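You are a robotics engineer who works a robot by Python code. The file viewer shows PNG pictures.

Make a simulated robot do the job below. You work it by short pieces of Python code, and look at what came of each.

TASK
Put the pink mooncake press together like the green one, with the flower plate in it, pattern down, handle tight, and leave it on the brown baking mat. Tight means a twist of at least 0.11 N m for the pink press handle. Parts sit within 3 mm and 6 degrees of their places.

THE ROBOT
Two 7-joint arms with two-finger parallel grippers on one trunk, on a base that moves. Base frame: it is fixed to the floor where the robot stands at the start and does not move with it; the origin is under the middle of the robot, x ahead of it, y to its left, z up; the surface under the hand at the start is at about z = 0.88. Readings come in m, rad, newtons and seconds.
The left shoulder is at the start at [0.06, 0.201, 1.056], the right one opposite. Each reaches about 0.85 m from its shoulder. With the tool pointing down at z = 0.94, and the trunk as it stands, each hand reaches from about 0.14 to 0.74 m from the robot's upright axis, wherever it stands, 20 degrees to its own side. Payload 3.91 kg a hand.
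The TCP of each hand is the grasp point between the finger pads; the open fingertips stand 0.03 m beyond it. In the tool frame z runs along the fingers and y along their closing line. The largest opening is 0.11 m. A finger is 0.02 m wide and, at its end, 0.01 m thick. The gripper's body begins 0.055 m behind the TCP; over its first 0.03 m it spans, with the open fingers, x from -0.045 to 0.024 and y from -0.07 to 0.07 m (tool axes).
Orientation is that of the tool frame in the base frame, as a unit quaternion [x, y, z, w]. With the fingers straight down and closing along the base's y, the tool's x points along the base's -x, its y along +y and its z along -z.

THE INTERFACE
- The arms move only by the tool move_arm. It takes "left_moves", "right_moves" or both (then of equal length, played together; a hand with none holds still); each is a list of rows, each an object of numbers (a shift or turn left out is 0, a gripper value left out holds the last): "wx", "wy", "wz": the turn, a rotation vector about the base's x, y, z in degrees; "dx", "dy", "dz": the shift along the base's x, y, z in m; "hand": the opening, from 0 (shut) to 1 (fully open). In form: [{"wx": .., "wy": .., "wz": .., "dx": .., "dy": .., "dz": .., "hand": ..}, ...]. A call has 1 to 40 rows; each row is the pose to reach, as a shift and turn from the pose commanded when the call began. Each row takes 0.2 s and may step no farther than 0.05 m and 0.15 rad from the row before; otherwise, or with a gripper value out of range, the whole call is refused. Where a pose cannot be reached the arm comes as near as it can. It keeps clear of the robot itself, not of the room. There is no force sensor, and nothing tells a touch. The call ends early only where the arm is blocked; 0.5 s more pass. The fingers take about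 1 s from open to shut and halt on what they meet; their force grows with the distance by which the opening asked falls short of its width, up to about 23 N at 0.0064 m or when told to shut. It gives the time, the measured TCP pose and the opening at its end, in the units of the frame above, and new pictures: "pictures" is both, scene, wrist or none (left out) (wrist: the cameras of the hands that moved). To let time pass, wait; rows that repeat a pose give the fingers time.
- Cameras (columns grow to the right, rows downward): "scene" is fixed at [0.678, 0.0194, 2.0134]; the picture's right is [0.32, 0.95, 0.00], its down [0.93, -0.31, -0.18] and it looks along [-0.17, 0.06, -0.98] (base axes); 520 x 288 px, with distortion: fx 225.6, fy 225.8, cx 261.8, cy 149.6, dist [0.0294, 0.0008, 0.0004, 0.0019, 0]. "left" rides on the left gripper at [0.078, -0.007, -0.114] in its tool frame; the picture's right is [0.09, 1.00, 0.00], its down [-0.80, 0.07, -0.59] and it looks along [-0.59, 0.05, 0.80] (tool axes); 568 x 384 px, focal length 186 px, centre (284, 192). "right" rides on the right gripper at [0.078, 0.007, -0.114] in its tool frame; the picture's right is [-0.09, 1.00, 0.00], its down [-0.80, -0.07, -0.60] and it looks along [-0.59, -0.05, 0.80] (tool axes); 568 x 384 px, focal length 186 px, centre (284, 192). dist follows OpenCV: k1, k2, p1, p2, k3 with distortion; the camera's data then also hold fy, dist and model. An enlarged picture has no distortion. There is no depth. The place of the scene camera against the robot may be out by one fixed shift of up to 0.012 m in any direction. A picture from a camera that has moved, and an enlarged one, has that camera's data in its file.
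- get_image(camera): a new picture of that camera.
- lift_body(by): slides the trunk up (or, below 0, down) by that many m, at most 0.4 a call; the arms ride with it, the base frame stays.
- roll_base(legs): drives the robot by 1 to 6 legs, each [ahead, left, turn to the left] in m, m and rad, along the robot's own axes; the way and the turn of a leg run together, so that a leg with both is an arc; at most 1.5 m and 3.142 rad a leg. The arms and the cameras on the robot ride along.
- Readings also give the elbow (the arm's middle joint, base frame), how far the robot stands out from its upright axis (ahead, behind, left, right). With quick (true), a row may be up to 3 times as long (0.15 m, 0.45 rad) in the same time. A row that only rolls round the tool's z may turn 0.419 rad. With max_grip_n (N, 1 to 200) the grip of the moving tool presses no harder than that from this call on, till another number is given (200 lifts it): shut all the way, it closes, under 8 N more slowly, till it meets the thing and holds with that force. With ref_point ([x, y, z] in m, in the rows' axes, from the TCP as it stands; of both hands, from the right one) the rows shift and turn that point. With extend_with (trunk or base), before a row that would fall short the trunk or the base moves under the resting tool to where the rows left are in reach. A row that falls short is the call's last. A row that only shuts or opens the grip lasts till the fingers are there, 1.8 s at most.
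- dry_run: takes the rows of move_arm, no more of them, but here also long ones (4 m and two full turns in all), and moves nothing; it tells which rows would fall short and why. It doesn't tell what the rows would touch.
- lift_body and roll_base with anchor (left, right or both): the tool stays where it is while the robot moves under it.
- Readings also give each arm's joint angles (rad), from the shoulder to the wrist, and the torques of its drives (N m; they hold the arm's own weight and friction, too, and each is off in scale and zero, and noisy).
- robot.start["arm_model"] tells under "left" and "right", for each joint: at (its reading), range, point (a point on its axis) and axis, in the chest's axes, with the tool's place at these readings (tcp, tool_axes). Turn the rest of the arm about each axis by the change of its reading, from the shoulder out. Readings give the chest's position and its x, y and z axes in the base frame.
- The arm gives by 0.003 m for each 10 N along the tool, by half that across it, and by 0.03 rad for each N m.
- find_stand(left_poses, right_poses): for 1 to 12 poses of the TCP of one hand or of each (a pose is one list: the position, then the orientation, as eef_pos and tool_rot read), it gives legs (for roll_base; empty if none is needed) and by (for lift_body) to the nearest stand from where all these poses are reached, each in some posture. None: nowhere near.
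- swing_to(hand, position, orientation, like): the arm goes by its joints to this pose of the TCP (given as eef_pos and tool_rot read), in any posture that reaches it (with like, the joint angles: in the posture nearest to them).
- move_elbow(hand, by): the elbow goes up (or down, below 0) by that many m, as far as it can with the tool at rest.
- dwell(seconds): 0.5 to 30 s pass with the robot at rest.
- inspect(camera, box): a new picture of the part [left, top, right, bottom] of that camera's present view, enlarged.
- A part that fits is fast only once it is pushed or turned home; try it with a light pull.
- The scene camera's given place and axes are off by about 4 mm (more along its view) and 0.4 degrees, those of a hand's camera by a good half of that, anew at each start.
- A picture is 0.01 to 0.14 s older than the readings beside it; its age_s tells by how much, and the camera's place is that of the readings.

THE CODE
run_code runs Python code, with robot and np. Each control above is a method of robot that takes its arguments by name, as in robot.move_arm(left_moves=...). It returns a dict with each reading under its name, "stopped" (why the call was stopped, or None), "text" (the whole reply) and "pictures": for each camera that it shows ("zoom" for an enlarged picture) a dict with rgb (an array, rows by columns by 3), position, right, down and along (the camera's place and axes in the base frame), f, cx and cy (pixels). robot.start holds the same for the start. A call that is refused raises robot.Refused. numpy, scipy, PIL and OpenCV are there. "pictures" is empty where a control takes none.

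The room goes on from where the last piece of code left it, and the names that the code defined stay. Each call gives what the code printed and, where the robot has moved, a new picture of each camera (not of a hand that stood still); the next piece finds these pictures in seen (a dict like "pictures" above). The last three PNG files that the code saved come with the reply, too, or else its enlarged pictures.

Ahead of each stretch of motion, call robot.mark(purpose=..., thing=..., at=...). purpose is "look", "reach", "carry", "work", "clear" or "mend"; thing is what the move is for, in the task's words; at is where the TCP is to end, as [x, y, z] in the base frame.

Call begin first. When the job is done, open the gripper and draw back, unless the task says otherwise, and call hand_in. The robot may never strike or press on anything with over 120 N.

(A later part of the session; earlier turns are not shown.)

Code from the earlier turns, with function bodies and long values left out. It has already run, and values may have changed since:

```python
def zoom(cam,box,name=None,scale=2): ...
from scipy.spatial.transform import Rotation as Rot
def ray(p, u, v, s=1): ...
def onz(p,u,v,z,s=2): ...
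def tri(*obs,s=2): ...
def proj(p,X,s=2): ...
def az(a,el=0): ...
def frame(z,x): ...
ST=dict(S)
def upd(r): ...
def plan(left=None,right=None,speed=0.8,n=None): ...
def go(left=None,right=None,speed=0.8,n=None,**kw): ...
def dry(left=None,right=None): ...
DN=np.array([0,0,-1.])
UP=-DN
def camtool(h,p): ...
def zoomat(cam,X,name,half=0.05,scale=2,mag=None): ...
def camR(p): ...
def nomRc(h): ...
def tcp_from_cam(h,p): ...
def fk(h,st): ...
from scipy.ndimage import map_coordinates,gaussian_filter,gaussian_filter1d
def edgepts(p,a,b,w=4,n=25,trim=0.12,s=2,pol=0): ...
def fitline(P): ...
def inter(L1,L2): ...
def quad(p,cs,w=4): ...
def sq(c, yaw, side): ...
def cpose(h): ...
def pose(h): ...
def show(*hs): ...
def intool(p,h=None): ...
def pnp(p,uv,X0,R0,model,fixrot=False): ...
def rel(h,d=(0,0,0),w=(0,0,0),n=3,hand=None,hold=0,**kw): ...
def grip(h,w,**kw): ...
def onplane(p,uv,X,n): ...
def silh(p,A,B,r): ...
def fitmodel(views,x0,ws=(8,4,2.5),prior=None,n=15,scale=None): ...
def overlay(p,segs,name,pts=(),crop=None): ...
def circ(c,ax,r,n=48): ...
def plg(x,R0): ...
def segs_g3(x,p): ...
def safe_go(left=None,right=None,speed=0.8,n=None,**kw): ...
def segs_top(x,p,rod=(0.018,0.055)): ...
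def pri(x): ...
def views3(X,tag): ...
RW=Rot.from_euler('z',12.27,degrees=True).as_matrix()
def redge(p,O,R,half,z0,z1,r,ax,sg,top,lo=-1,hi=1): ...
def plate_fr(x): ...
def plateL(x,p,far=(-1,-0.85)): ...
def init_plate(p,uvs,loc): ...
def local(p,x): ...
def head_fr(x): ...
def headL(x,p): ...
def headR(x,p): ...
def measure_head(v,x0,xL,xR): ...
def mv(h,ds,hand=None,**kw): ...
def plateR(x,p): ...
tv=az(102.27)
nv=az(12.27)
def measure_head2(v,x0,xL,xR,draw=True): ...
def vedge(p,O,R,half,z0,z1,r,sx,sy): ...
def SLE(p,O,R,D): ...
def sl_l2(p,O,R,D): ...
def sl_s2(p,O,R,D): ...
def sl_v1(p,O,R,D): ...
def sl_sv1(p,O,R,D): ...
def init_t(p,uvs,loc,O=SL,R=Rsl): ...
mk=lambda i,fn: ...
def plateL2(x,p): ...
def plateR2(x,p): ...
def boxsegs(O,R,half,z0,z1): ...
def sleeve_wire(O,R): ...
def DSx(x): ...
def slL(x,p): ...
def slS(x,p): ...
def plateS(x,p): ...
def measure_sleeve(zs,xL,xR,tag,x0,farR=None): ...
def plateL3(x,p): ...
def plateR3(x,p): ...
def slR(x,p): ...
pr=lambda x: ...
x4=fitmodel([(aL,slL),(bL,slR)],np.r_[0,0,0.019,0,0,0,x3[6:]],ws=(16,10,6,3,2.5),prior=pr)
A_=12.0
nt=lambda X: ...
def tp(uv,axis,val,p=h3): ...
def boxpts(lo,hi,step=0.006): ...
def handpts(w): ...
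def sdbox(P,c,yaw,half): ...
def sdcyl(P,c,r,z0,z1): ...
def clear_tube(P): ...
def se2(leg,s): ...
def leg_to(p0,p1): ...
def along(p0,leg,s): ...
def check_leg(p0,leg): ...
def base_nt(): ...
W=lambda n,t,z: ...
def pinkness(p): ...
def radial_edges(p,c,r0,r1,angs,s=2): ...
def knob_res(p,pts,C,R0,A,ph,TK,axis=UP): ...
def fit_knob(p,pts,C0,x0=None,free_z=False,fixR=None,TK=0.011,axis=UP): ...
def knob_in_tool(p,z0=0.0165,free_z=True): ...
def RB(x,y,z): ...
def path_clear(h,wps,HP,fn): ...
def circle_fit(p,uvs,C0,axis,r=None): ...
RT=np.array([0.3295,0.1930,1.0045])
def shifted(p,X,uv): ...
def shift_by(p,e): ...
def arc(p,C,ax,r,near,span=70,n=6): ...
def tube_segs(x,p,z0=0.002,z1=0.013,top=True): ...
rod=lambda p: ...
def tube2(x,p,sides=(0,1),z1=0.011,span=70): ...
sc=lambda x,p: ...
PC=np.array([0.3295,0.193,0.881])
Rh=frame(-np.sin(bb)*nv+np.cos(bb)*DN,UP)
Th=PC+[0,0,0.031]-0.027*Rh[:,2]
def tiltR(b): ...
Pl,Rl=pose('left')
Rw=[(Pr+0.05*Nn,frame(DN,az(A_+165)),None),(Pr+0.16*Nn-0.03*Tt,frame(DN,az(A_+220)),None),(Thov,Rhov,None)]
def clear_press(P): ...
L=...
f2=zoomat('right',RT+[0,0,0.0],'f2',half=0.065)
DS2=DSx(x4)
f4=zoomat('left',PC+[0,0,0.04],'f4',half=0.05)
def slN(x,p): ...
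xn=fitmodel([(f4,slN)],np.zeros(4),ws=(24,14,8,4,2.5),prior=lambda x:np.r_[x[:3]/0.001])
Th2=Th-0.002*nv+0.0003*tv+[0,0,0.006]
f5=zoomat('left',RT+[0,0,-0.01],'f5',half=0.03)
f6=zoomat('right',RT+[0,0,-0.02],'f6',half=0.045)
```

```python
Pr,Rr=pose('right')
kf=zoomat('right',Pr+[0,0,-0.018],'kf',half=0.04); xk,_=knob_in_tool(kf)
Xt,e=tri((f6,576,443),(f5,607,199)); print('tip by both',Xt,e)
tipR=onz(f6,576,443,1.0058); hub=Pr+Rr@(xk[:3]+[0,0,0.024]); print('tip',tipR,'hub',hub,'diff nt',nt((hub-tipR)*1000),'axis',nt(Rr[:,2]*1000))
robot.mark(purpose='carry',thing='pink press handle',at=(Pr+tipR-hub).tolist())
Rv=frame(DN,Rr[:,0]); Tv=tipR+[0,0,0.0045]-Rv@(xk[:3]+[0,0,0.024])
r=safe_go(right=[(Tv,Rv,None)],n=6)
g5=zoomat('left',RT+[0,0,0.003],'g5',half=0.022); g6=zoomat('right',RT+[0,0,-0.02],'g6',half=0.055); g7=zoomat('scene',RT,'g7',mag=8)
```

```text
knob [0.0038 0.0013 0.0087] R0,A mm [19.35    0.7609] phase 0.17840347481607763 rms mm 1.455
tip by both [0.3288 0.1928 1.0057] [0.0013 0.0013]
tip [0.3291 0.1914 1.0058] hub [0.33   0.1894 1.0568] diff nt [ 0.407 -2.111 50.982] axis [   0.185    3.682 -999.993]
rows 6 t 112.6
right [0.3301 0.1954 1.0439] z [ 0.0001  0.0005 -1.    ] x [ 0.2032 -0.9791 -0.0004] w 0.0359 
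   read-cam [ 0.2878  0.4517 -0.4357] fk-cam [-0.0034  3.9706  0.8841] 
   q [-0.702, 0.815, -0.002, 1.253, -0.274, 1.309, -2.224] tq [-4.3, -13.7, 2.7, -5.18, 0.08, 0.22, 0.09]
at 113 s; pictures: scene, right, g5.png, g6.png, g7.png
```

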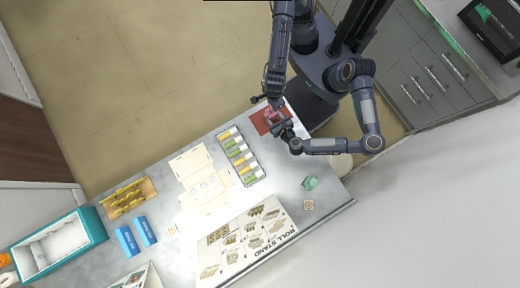

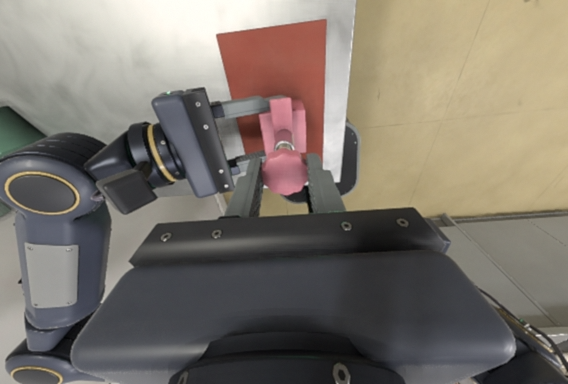

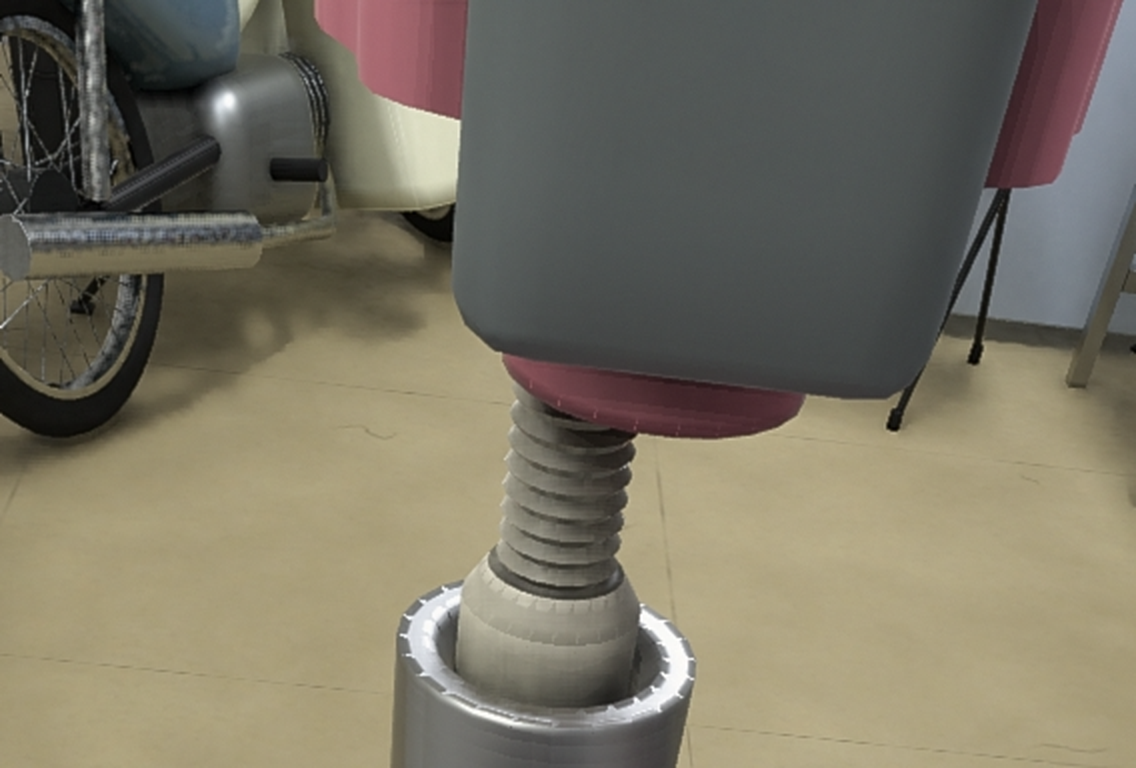

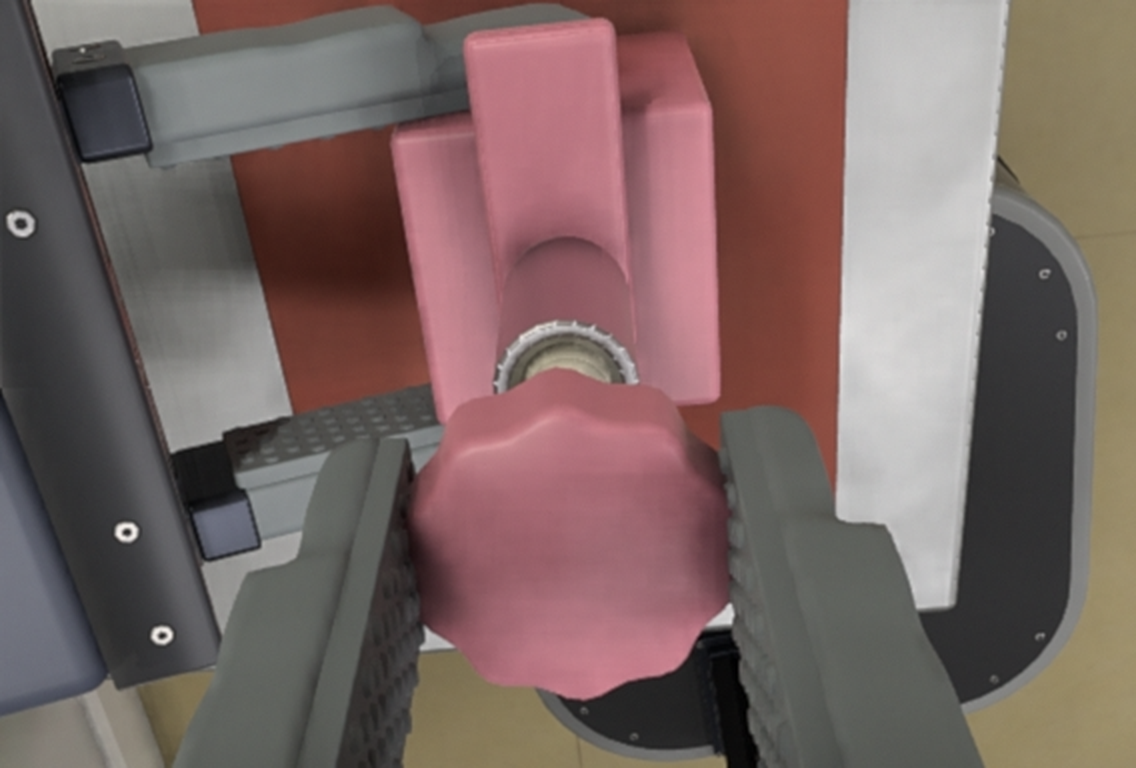

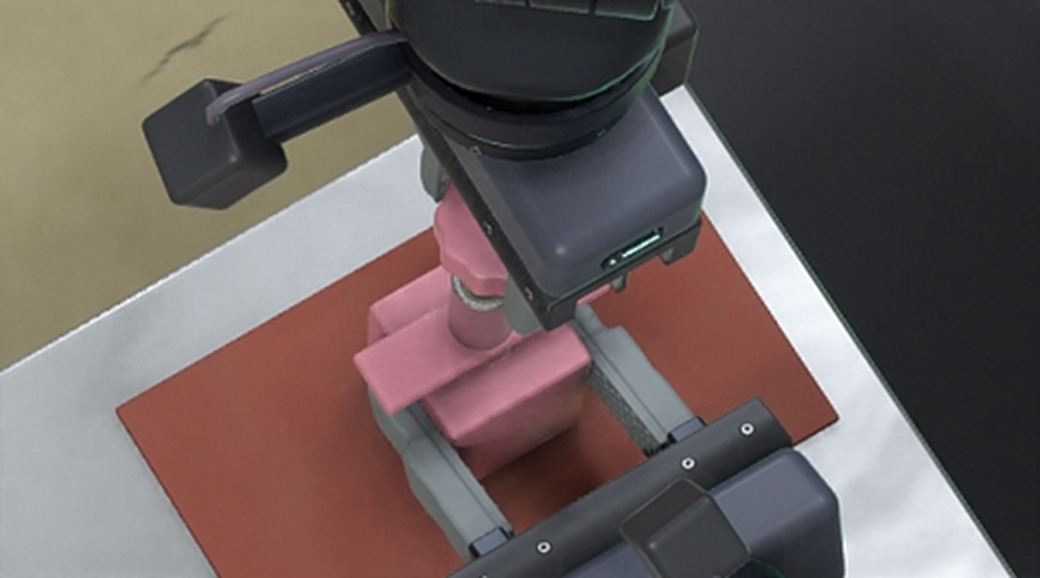

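```python
robot.mark(purpose='mend',thing='pink press handle',at=[0.330,0.1907,1.047])
c_=-0.001*nv-0.0046*tv
mv('right',[[0,0,0.003],c_*0.55+[0,0,0.004],c_+[0,0,0.0035]]); show('right')
g5=zoomat('left',RT+[0,0,0.003],'g5',half=0.022); g6=zoomat('right',RT+[0,0,-0.02],'g6',half=0.055)
```

```text
right [0.3301 0.1914 1.0465] z [-0.001   0.0036 -1.    ] x [ 0.2026 -0.9792 -0.0038] w 0.0359 
   read-cam [ 0.5636  0.6852 -1.1929] fk-cam [-1.6874  3.9582  1.0613] 
   q [-0.714, 0.82, -0.037, 1.232, -0.25, 1.323, -2.248] tq [-4.78, -14.99, 2.89, -6.25, 0.05, 0.25, 0.09]
at 114 s; pictures: scene, right, g5.png, g6.png
```

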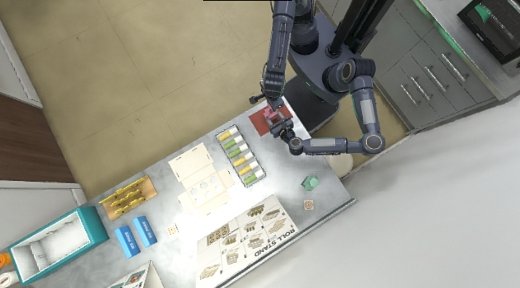

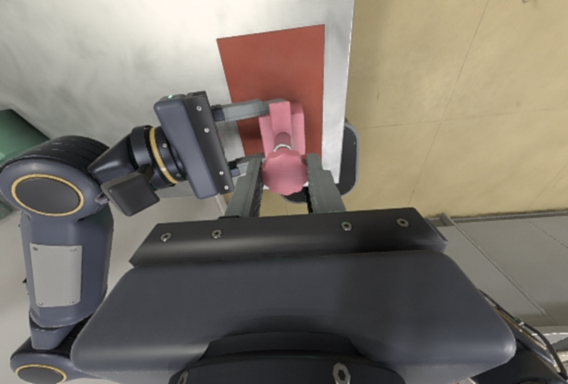

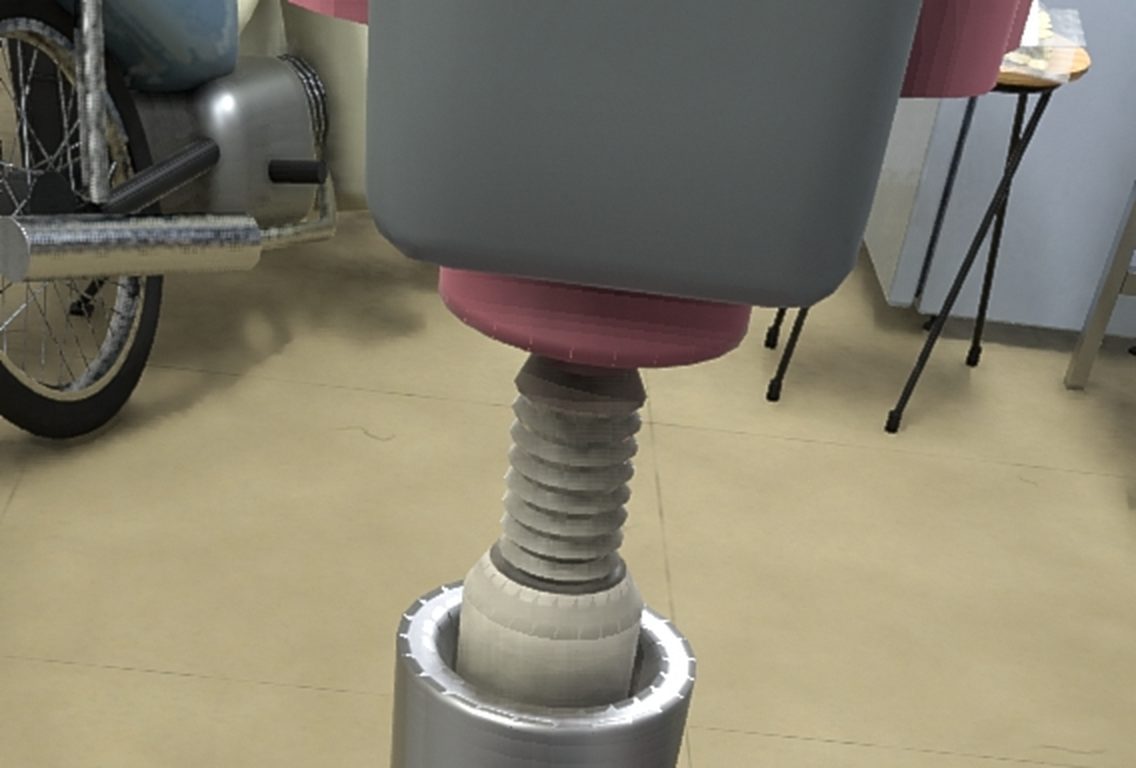

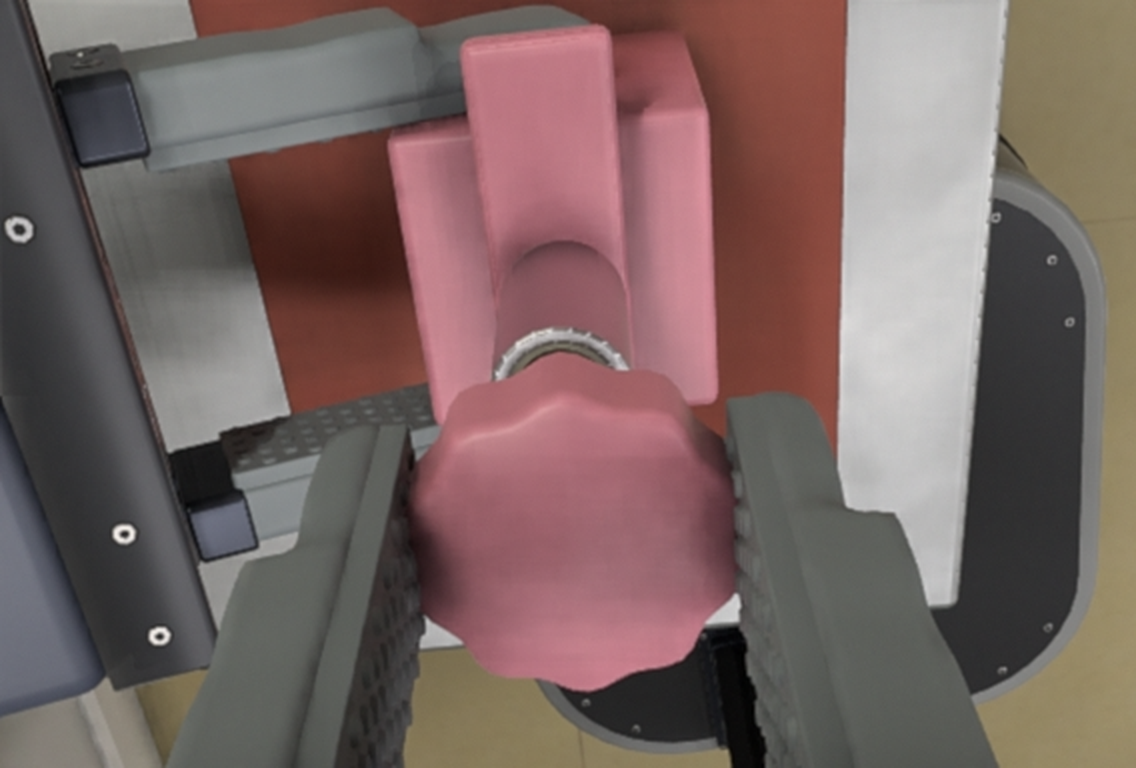

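```python
def slT(x,p):
    B,F,V=SLE(p,PC+RW@x[:3],Rot.from_euler('z',x[3]).as_matrix()@RW,DS2); return [B(0,1,True,-1,0.6),B(0,-1,True,-1,0.8),F(0,1,True,-1,-0.75),F(0,-1,True,-1,-0.85),F(1,-1,False),B(1,1,True,-1,-0.7)]
prs=lambda x:np.r_[(x[2]-0.001)/0.0001,x[3]/0.003]
xa=fitmodel([(f2,slT)],np.array([0,-0.001,0.001,0]),ws=(12,6,3),prior=prs)
f6b=f6
Xf=tipR; 
xb=fitmodel([(g6,slT)],np.array([0,-0.001,0.001,0]),ws=(12,6,3),prior=prs); 
xc=fitmodel([(f6,lambda x,p:[slT(x,p)[i] for i in(0,1,5)]+[SLE(p,PC+RW@x[:3],RW,DS2)[1](0,1,True,-0.7,-0.3),SLE(p,PC+RW@x[:3],RW,DS2)[1](0,-1,True,-0.7,-0.3)])],np.array([0,-0.001,0.001,0]),ws=(12,6,3),prior=prs)
print('sleeve now',xb*1000,'sleeve at hover',xc*1000,'tip at hover',RW.T@(tipR-PC)*1000)
Pr,Rr=pose('right'); KT=np.array([-0.001,0.0007,0.0155]); hub=Pr+Rr@(KT+[0,0,0.024]); print('hub',RW.T@(hub-PC)*1000)
overlay(g6,slT(xb,g6)+[circ(Pr+Rr@KT,UP,0.02)],'ov0')
Xl=onz(g5,594.5,305,1.0); 
o,d=ray(g5,594.5,305,2); k=((Xt[:2]-o[:2])@d[:2])/(d[:2]@d[:2]); print('hub bottom by left',o+k*d,'width',k*np.linalg.norm(ray(g5,439,288,2)[1]-ray(g5,750,320,2)[1]))
o,d=ray(f5,607,199,2); k=((Xt[:2]-o[:2])@d[:2])/(d[:2]@d[:2]); print('tip by left',o+k*d)
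```

```text
fit rms px 2.62
fit rms px 3.83
fit rms px 3.46
sleeve now [ 1.2323 -1.4556  4.5353  0.968 ] sleeve at hover [-0.2136 -1.0861  3.6459  1.6032] tip at hover [ -0.679  -1.472 124.8  ]
hub [ -0.4122  -0.5285 125.9971]
hub bottom by left [0.3286 0.1942 1.0087] width 0.017743867186334483
tip by left [0.3286 0.194  1.0062]
at 114 s; pictures: ov0.png
```

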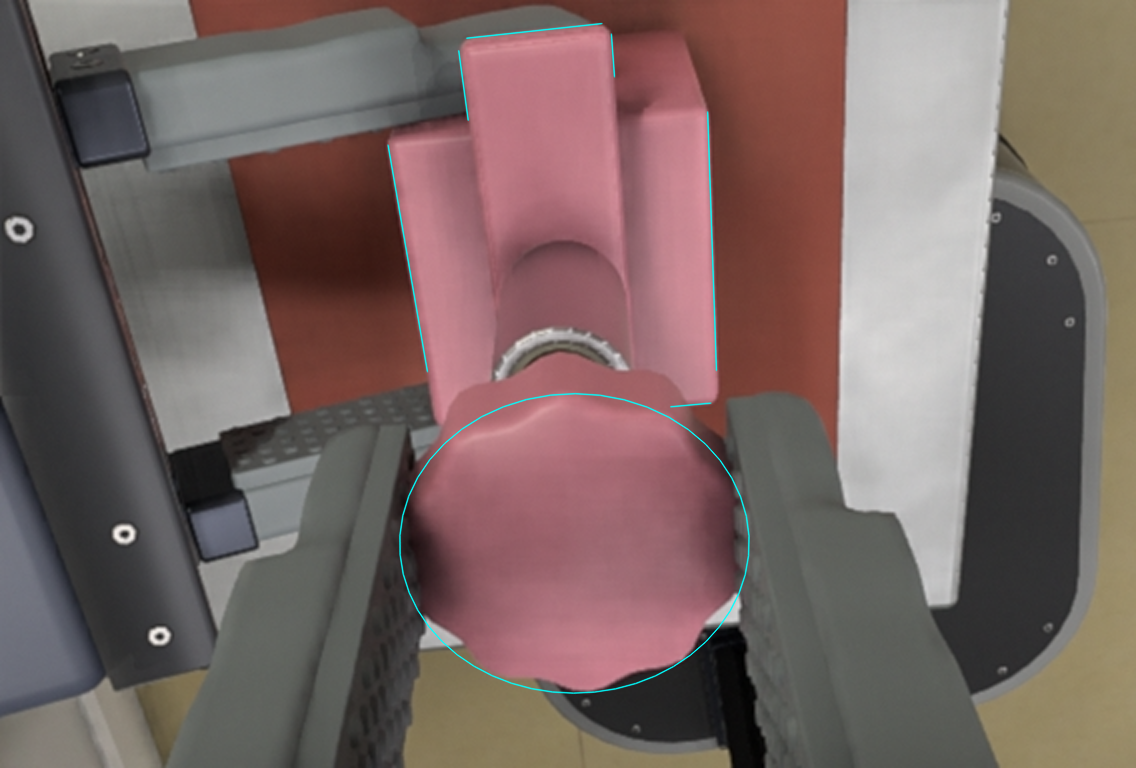

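```python
loc=lambda X:RW.T@(X-PC)*1000
print('tube now',loc(onz(g6,562,329,0.9885)),'tube at hover',loc(onz(f6,574,388,0.9885)))
robot.mark(purpose='work',thing='pink press handle',at=[0.330,0.1915,1.033])
c_=0.0011*nv
mv('right',[c_+[0,0,-0.001],c_+[0,0,-0.003],c_+[0,0,-0.0052]]); show('right')
ZB=[int(k) for k in(240,0,360,110)]
def hubview(tag): 
    p=zoom('left',ZB,tag); return p
h0=hubview('h0')
```

```text
tube now [  0.095  -10.4977 107.5   ] tube at hover [ -0.5258  -1.2864 107.5   ]
right [0.33   0.1912 1.0401] z [-0.0011  0.0035 -1.    ] x [ 0.204  -0.979  -0.0037] w 0.0359 
   read-cam [0.6825 1.8125 0.2163] fk-cam [0.074  4.7053 1.7129] 
   q [-0.712, 0.829, -0.035, 1.237, -0.251, 1.311, -2.246] tq [-5.21, -15.25, 2.81, -5.83, 0.05, 0.12, 0.16]
at 115 s; pictures: scene, right, h0.png
```

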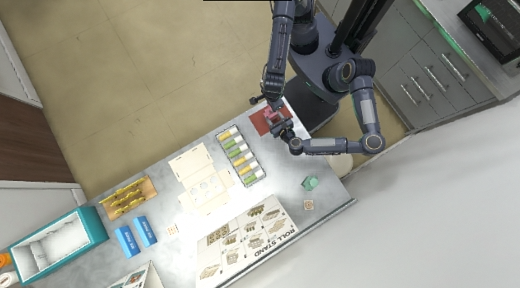

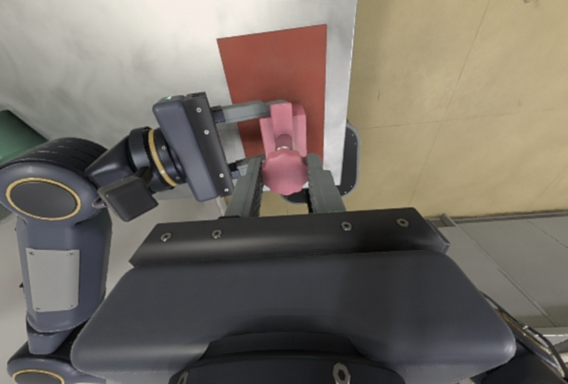

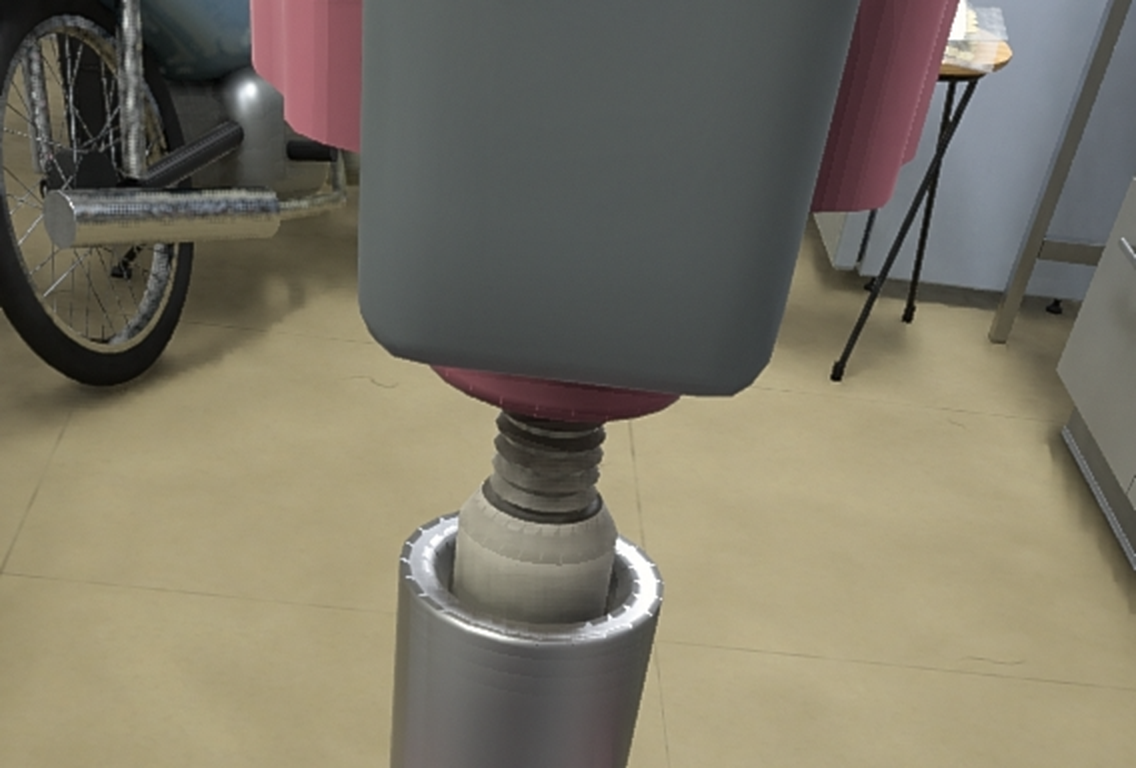

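```python
AX=Xt[:2].copy()
def height_at(p,uv,r):
    o,d=ray(p,*uv,2); dist=np.linalg.norm(AX-o[:2])-r; return (o+d*dist/np.linalg.norm(d[:2]))[2]
def hub_z(p,ref=None):
    m=pinkness(p); top=proj(p,np.r_[AX,1.003]); bot=proj(p,np.r_[AX,0.985])
    vs=np.arange(150,700,0.5); us=top[0]+(vs-top[1])*(bot[0]-top[0])/(bot[1]-top[1])
    v=np.mean([map_coordinates(m,[(vs+.5)/2-.5,(us+k+.5)/2-.5],order=1) for k in(-8,-4,0,4,8)],0)
    i=np.nonzero(v>0.17)[0]
    if not len(i): return None
    g=gaussian_filter1d(v,2,order=1); lo=max(i[-1]-12,0); j=lo+np.argmin(g[lo:i[-1]+14])
    return height_at(p,(us[j],vs[j]),0.0085)
print('hub before',hub_z(g5),'now',hub_z(h0),'shoulder',height_at(h0,(538,523),0.0045),'tube top',height_at(h0,(527,645),0.0102))
mv('right',[[0,0,-0.0015],[0,0,-0.003]]); show('right'); h1_=hubview('h1'); print(hub_z(h1_))
```

```text
hub before 1.008278659866949 now 1.0031404258252798 shoulder 0.9953539320409858 tube top 0.9896874463957315
right [0.3311 0.191  1.0379] z [-0.0013  0.0025 -1.    ] x [ 0.202  -0.9794 -0.0028] w 0.0359 
   read-cam [ 0.0487  2.404  -0.0101] fk-cam [-1.4696  4.7484  1.7602] 
   q [-0.71, 0.829, -0.035, 1.243, -0.251, 1.304, -2.244] tq [-4.68, -15.41, 2.88, -5.99, 0.05, 0.1, 0.14]
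1.0014426775321135
at 115 s; pictures: scene, h1.png
```

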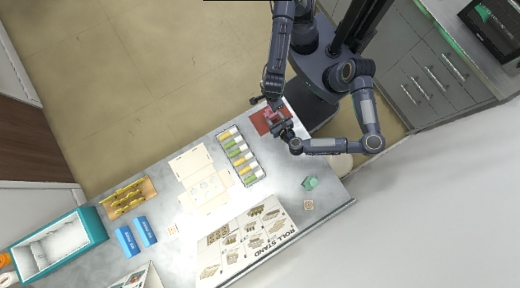

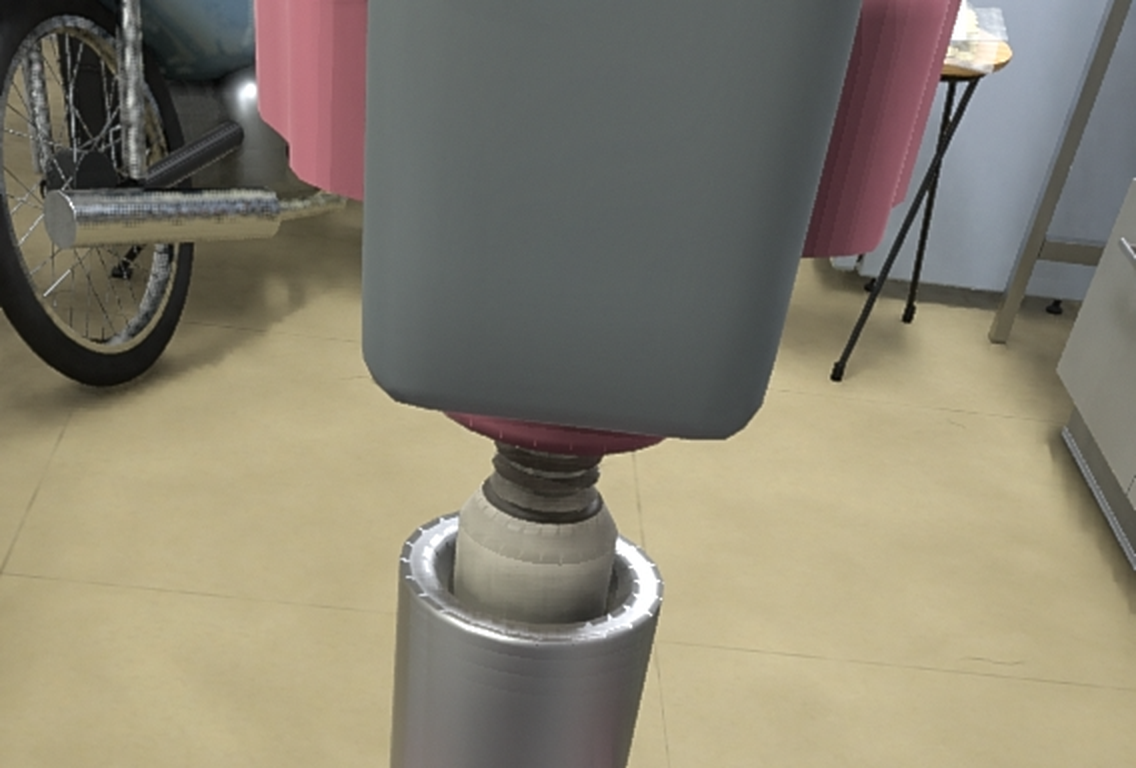

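```python
mv('right',[[0,0,-0.0013],[0,0,-0.0025]]); show('right'); h2_=hubview('h2'); print(hub_z(h2_))
```

```text
right [0.3311 0.1912 1.0374] z [ 0.      0.0007 -1.    ] x [ 0.2016 -0.9795 -0.0007] w 0.0359 
   read-cam [0.0673 2.4112 0.046 ] fk-cam [-1.665   4.6436  1.5966] 
   q [-0.71, 0.829, -0.035, 1.246, -0.253, 1.3, -2.243] tq [-4.23, -14.07, 2.77, -4.51, 0.15, 0.15, 0.07]
1.0002611227289466
at 116 s; pictures: scene, h2.png
```

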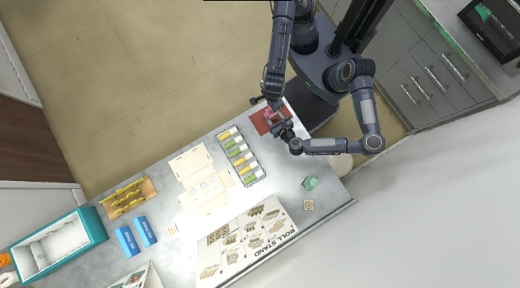

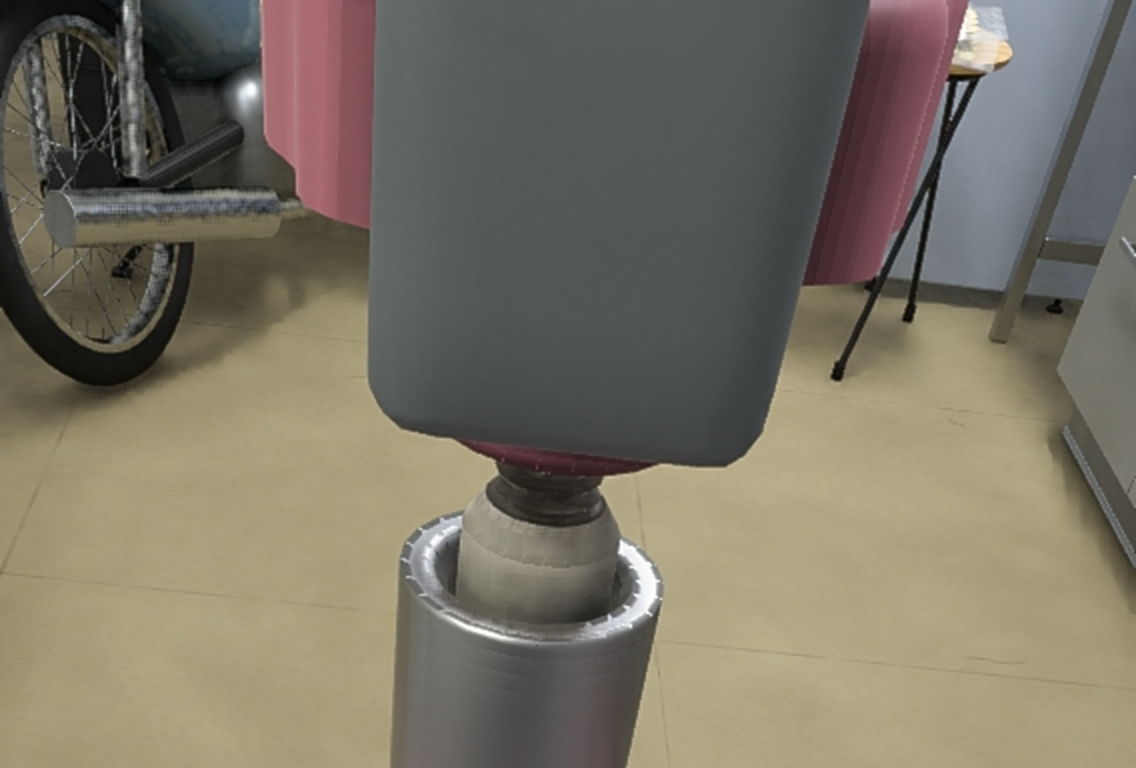

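```python
def roll_rows(deg,dz=0,step=22,axis=None,ease=True,shift=None,hand=None):
    n=max(1,int(np.ceil(abs(deg)/step)))
    while True:
        v=np.minimum(1,np.minimum(np.arange(1,n+1)/1.6,np.arange(n,0,-1)/1.6)) if(ease and n>2) else np.ones(n)
        if abs(deg)*v.max()/v.sum()<=step+1e-6: break
        n+=1
    u=np.cumsum(v)/v.sum(); ax=np.array([0,0,-1.]) if axis is None else axis
    sh=np.array([0,0,dz])+(0 if shift is None else np.array(shift))
    rows=[dict(zip(['dx','dy','dz','wx','wy','wz'],map(float,np.r_[sh*k,ax*deg*k]))) for k in u]
    if hand is not None:
        for r_ in rows: r_['hand']=hand/0.11
    return rows
def turn(deg,dz=0,step=22,**kw):
    rk={k:kw.pop(k) for k in('shift','hand') if k in kw}
    r=upd(robot.move_arm(right_moves=roll_rows(deg,dz,step,**rk),**kw))
    print('t',ST['time_s'],'q7',ST['right_joint angles'][6],'tq',ST['right_joint torques'],'w',ST['right_width'],'L',ST['left_joint torques']); return r
try:
    r=turn(150,-0.0005,max_grip_n=6)
except robot.Refused as e: print('refused',e)
show('right'); h3_=hubview('h3'); print(hub_z(h3_)); q1=zoomat('right',RT+[0,0,0.0],'q1',half=0.05)
```

```text
t 117.8 q7 0.077 tq [-3.45, -12.07, -0.51, -4.77, -0.11, -0.03, 0.13] w 0.0367 L [-4.53, -14.76, 5.6, 0.76, 0.41, 0.17, -0.05]
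right [0.3309 0.1908 1.0382] z [ 0.0009  0.0044 -1.    ] x [-0.6704  0.742   0.0027] w 0.0367 
   read-cam [ 0.2001  1.8611 -0.8652] fk-cam [-1.2797  5.4006  0.3254] 
   q [-1.023, 0.913, -0.62, 1.246, 0.197, 1.292, 0.077] tq [-3.45, -12.07, -0.51, -4.77, -0.11, -0.03, 0.13]
0.9991646600231888
at 118 s; pictures: scene, right, h3.png, q1.png
```

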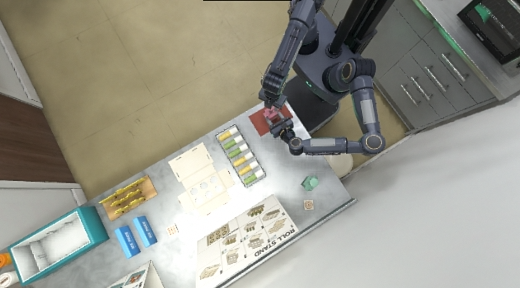

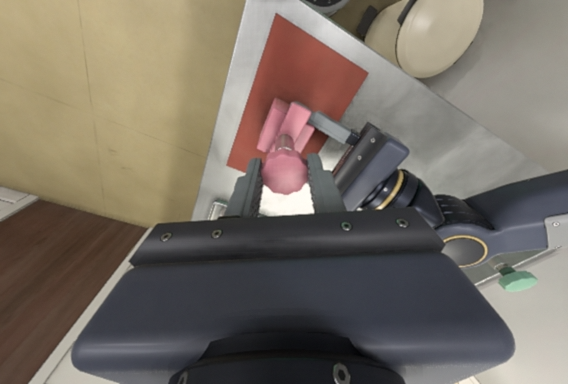

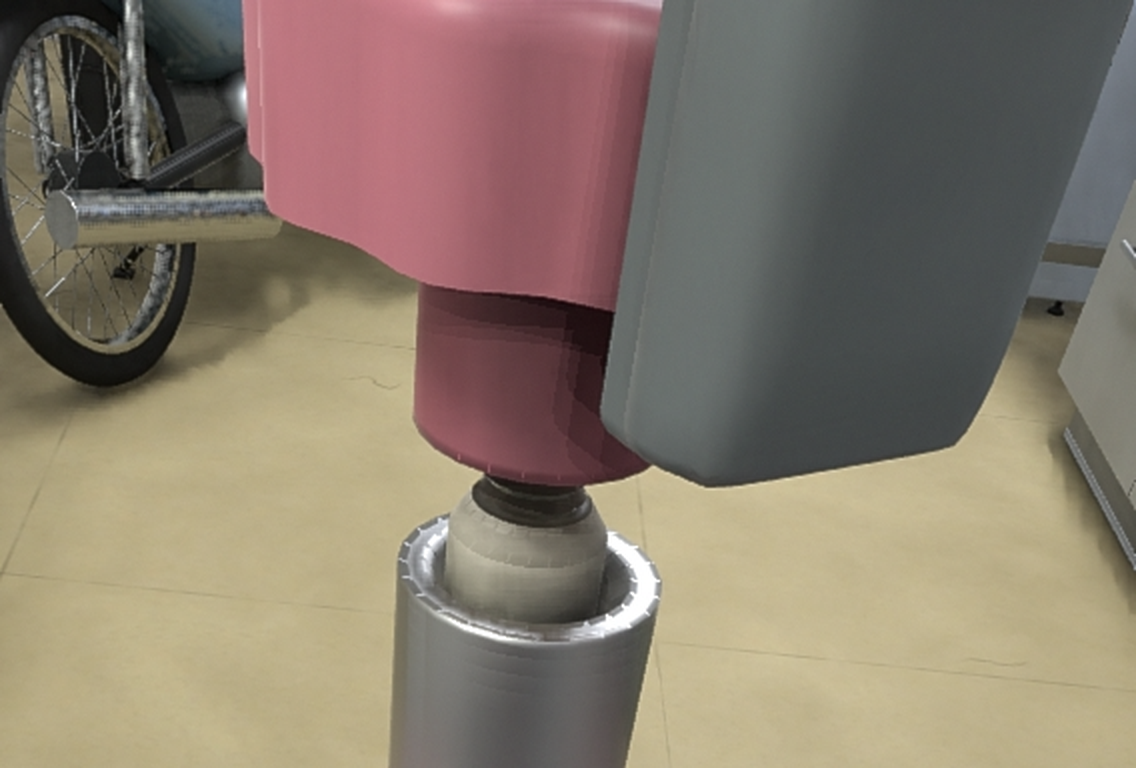

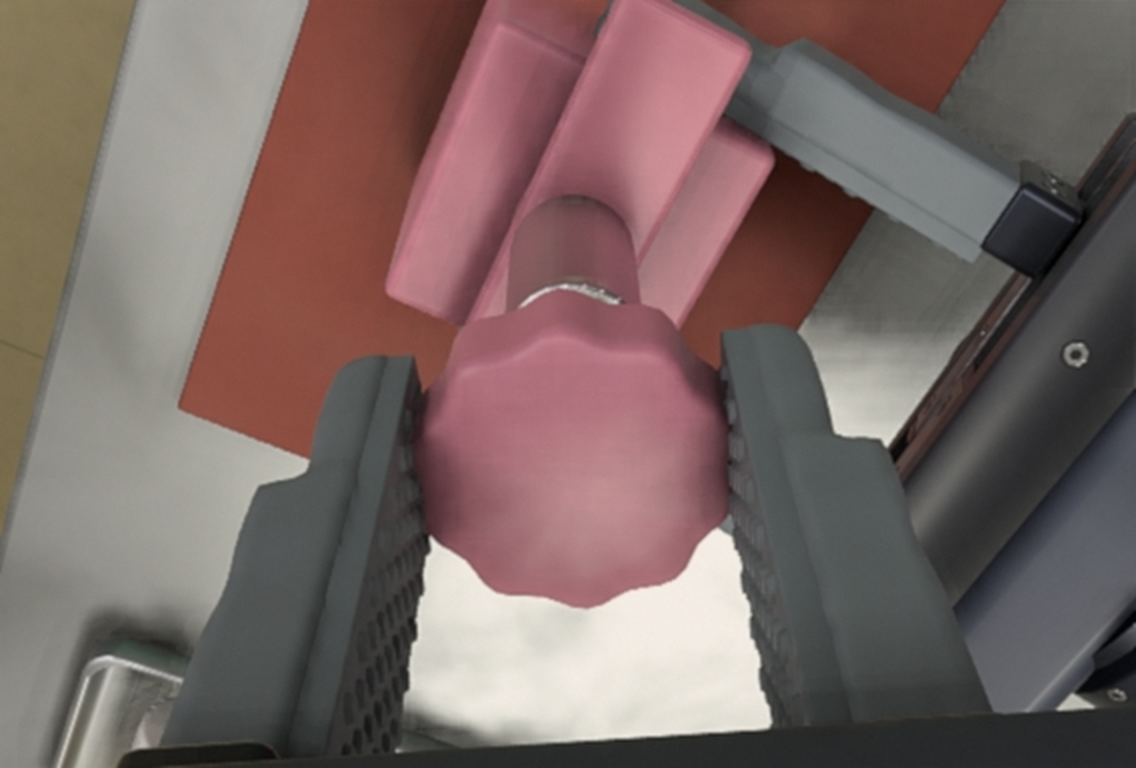

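```python
r=turn(150,-0.0006); show('right'); h4_=hubview('h4'); print(hub_z(h4_)); q2=zoomat('right',RT+[0,0,0.0],'q2',half=0.05)
print(r['text'])
```

```text
t 119.9 q7 2.393 tq [-3.08, -13.53, -2.83, -4.12, 0.01, 0.28, 0.18] w 0.0367 L [-4.63, -14.68, 5.61, 0.6, 0.49, 0.23, 0.03]
right [0.3302 0.1923 1.0365] z [ 0.0042  0.0015 -1.    ] x [ 0.9512 -0.3086  0.0035] w 0.0367 
   read-cam [ 2.0581  2.1    -0.6475] fk-cam [-0.4234  3.3445  1.2232] 
   q [-1.244, 1.15, -1.189, 1.251, 0.696, 1.426, 2.393] tq [-3.08, -13.53, -2.83, -4.12, 0.01, 0.28, 0.18]
0.999092342285673
time_s: 119.9
left_eef_pos: [0.3539, 0.199, 0.9263]
left_tool_rot: [-0.087, 0.813, -0.061, -0.572]
left_width: 0.0504
left_joint angles: [0.97, 1.272, 1.183, 1.656, -0.3, 0.991, 1.562]
left_joint torques: [-4.63, -14.68, 5.61, 0.6, 0.49, 0.23, 0.03]
left_elbow: [0.6392, 0.5301, 1.0607]
right_eef_pos: [0.3323, 0.1944, 1.0359]
right_tool_rot: [0.988, -0.156, 0.001, -0.001]
right_width: 0.0367
right_joint angles: [-1.244, 1.15, -1.189, 1.251, 0.696, 1.426, 2.393]
right_joint torques: [-3.08, -13.53, -2.83, -4.12, 0.01, 0.28, 0.18]
right_elbow: [0.1761, 0.4648, 1.2869]
right joints allow a turn about the tool's z of: [0.698, -6.109]
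trunk travel left (down, up): [-0.5, 0.09]
robot x, y, heading: [0.1023, 0.6066, -1.249]
stands out: [0.541, 0.287, 0.56, 0.293]
chest position: [0.1043, 0.6069, 1.0562]
chest axes: [[0.3161, -0.9487, -0.0017], [0.9487, 0.3161, -0.0015], [0.002, -0.0012, 1.0]]
at 120 s; pictures: scene, right, h4.png, q2.png
```

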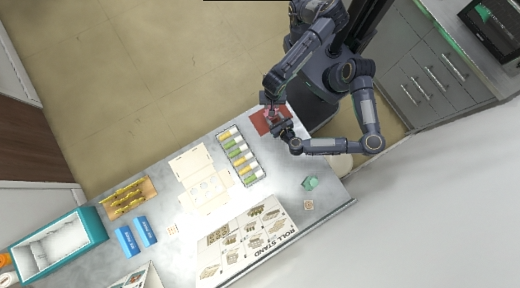

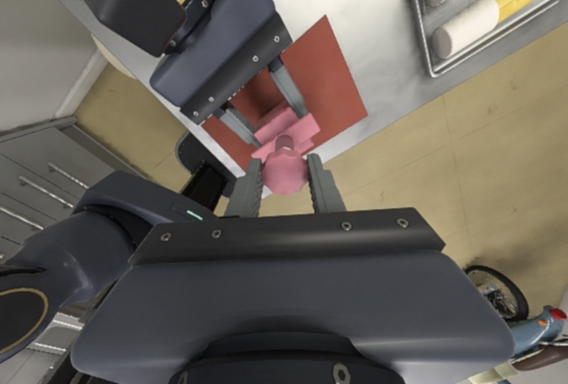

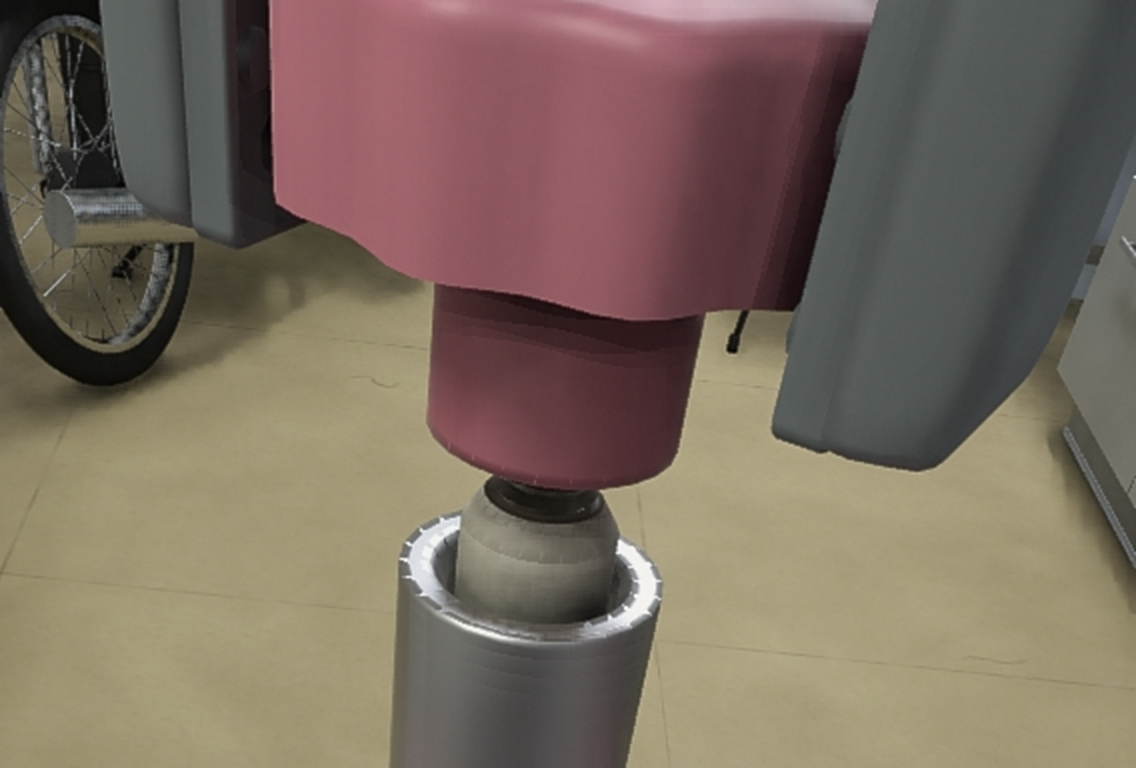

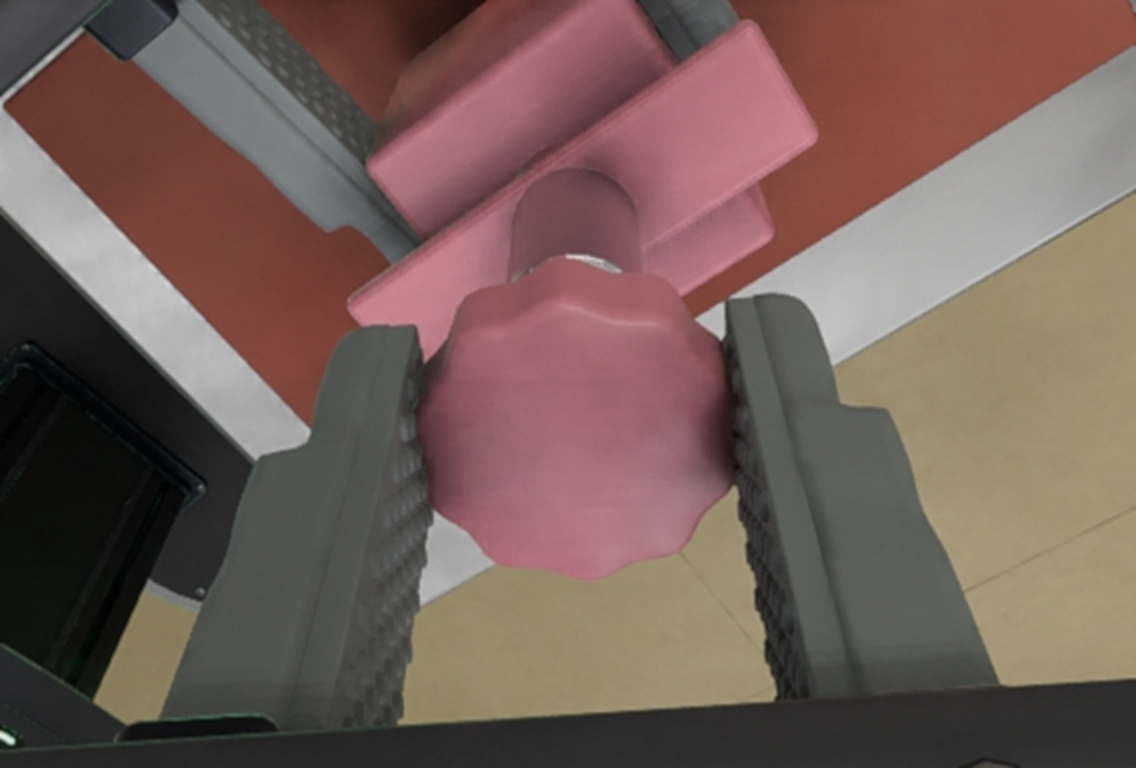

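```python
def rewind(deg,open_w=0.052,grip_n=4,dz=0,shift=None):
    rows=[{'hand':open_w/0.11}]+roll_rows(-deg,dz,23,shift=shift)
    r=upd(robot.move_arm(right_moves=rows))
    print('rewound t',ST['time_s'],'q',ST['right_joint angles'],'tq',ST['right_joint torques'],r.get('right joints allow a turn about the tool\'s z of')); return r
r=rewind(324,dz=0.0008); show('right'); h5_=hubview('h5'); q3=zoomat('right',RT+[0,0,0.012],'q3',half=0.04)
```

```text
rewound t 123.9 q [-0.644, 0.834, 0.087, 1.246, -0.346, 1.314, -2.613] tq [-5.39, -15.24, 3.06, -6.07, 0.15, 0.2, 0.18] [6.283, -0.524]
right [0.331  0.1907 1.0368] z [-0.005  -0.0042 -1.    ] x [ 0.5898 -0.8075  0.0004] w 0.0516 
   read-cam [ 0.4234  1.6604 -1.1235] fk-cam [-0.4562  5.0286  0.4568] 
   q [-0.644, 0.834, 0.087, 1.246, -0.346, 1.314, -2.613] tq [-5.39, -15.24, 3.06, -6.07, 0.15, 0.2, 0.18]
at 124 s; pictures: scene, right, h5.png, q3.png
```

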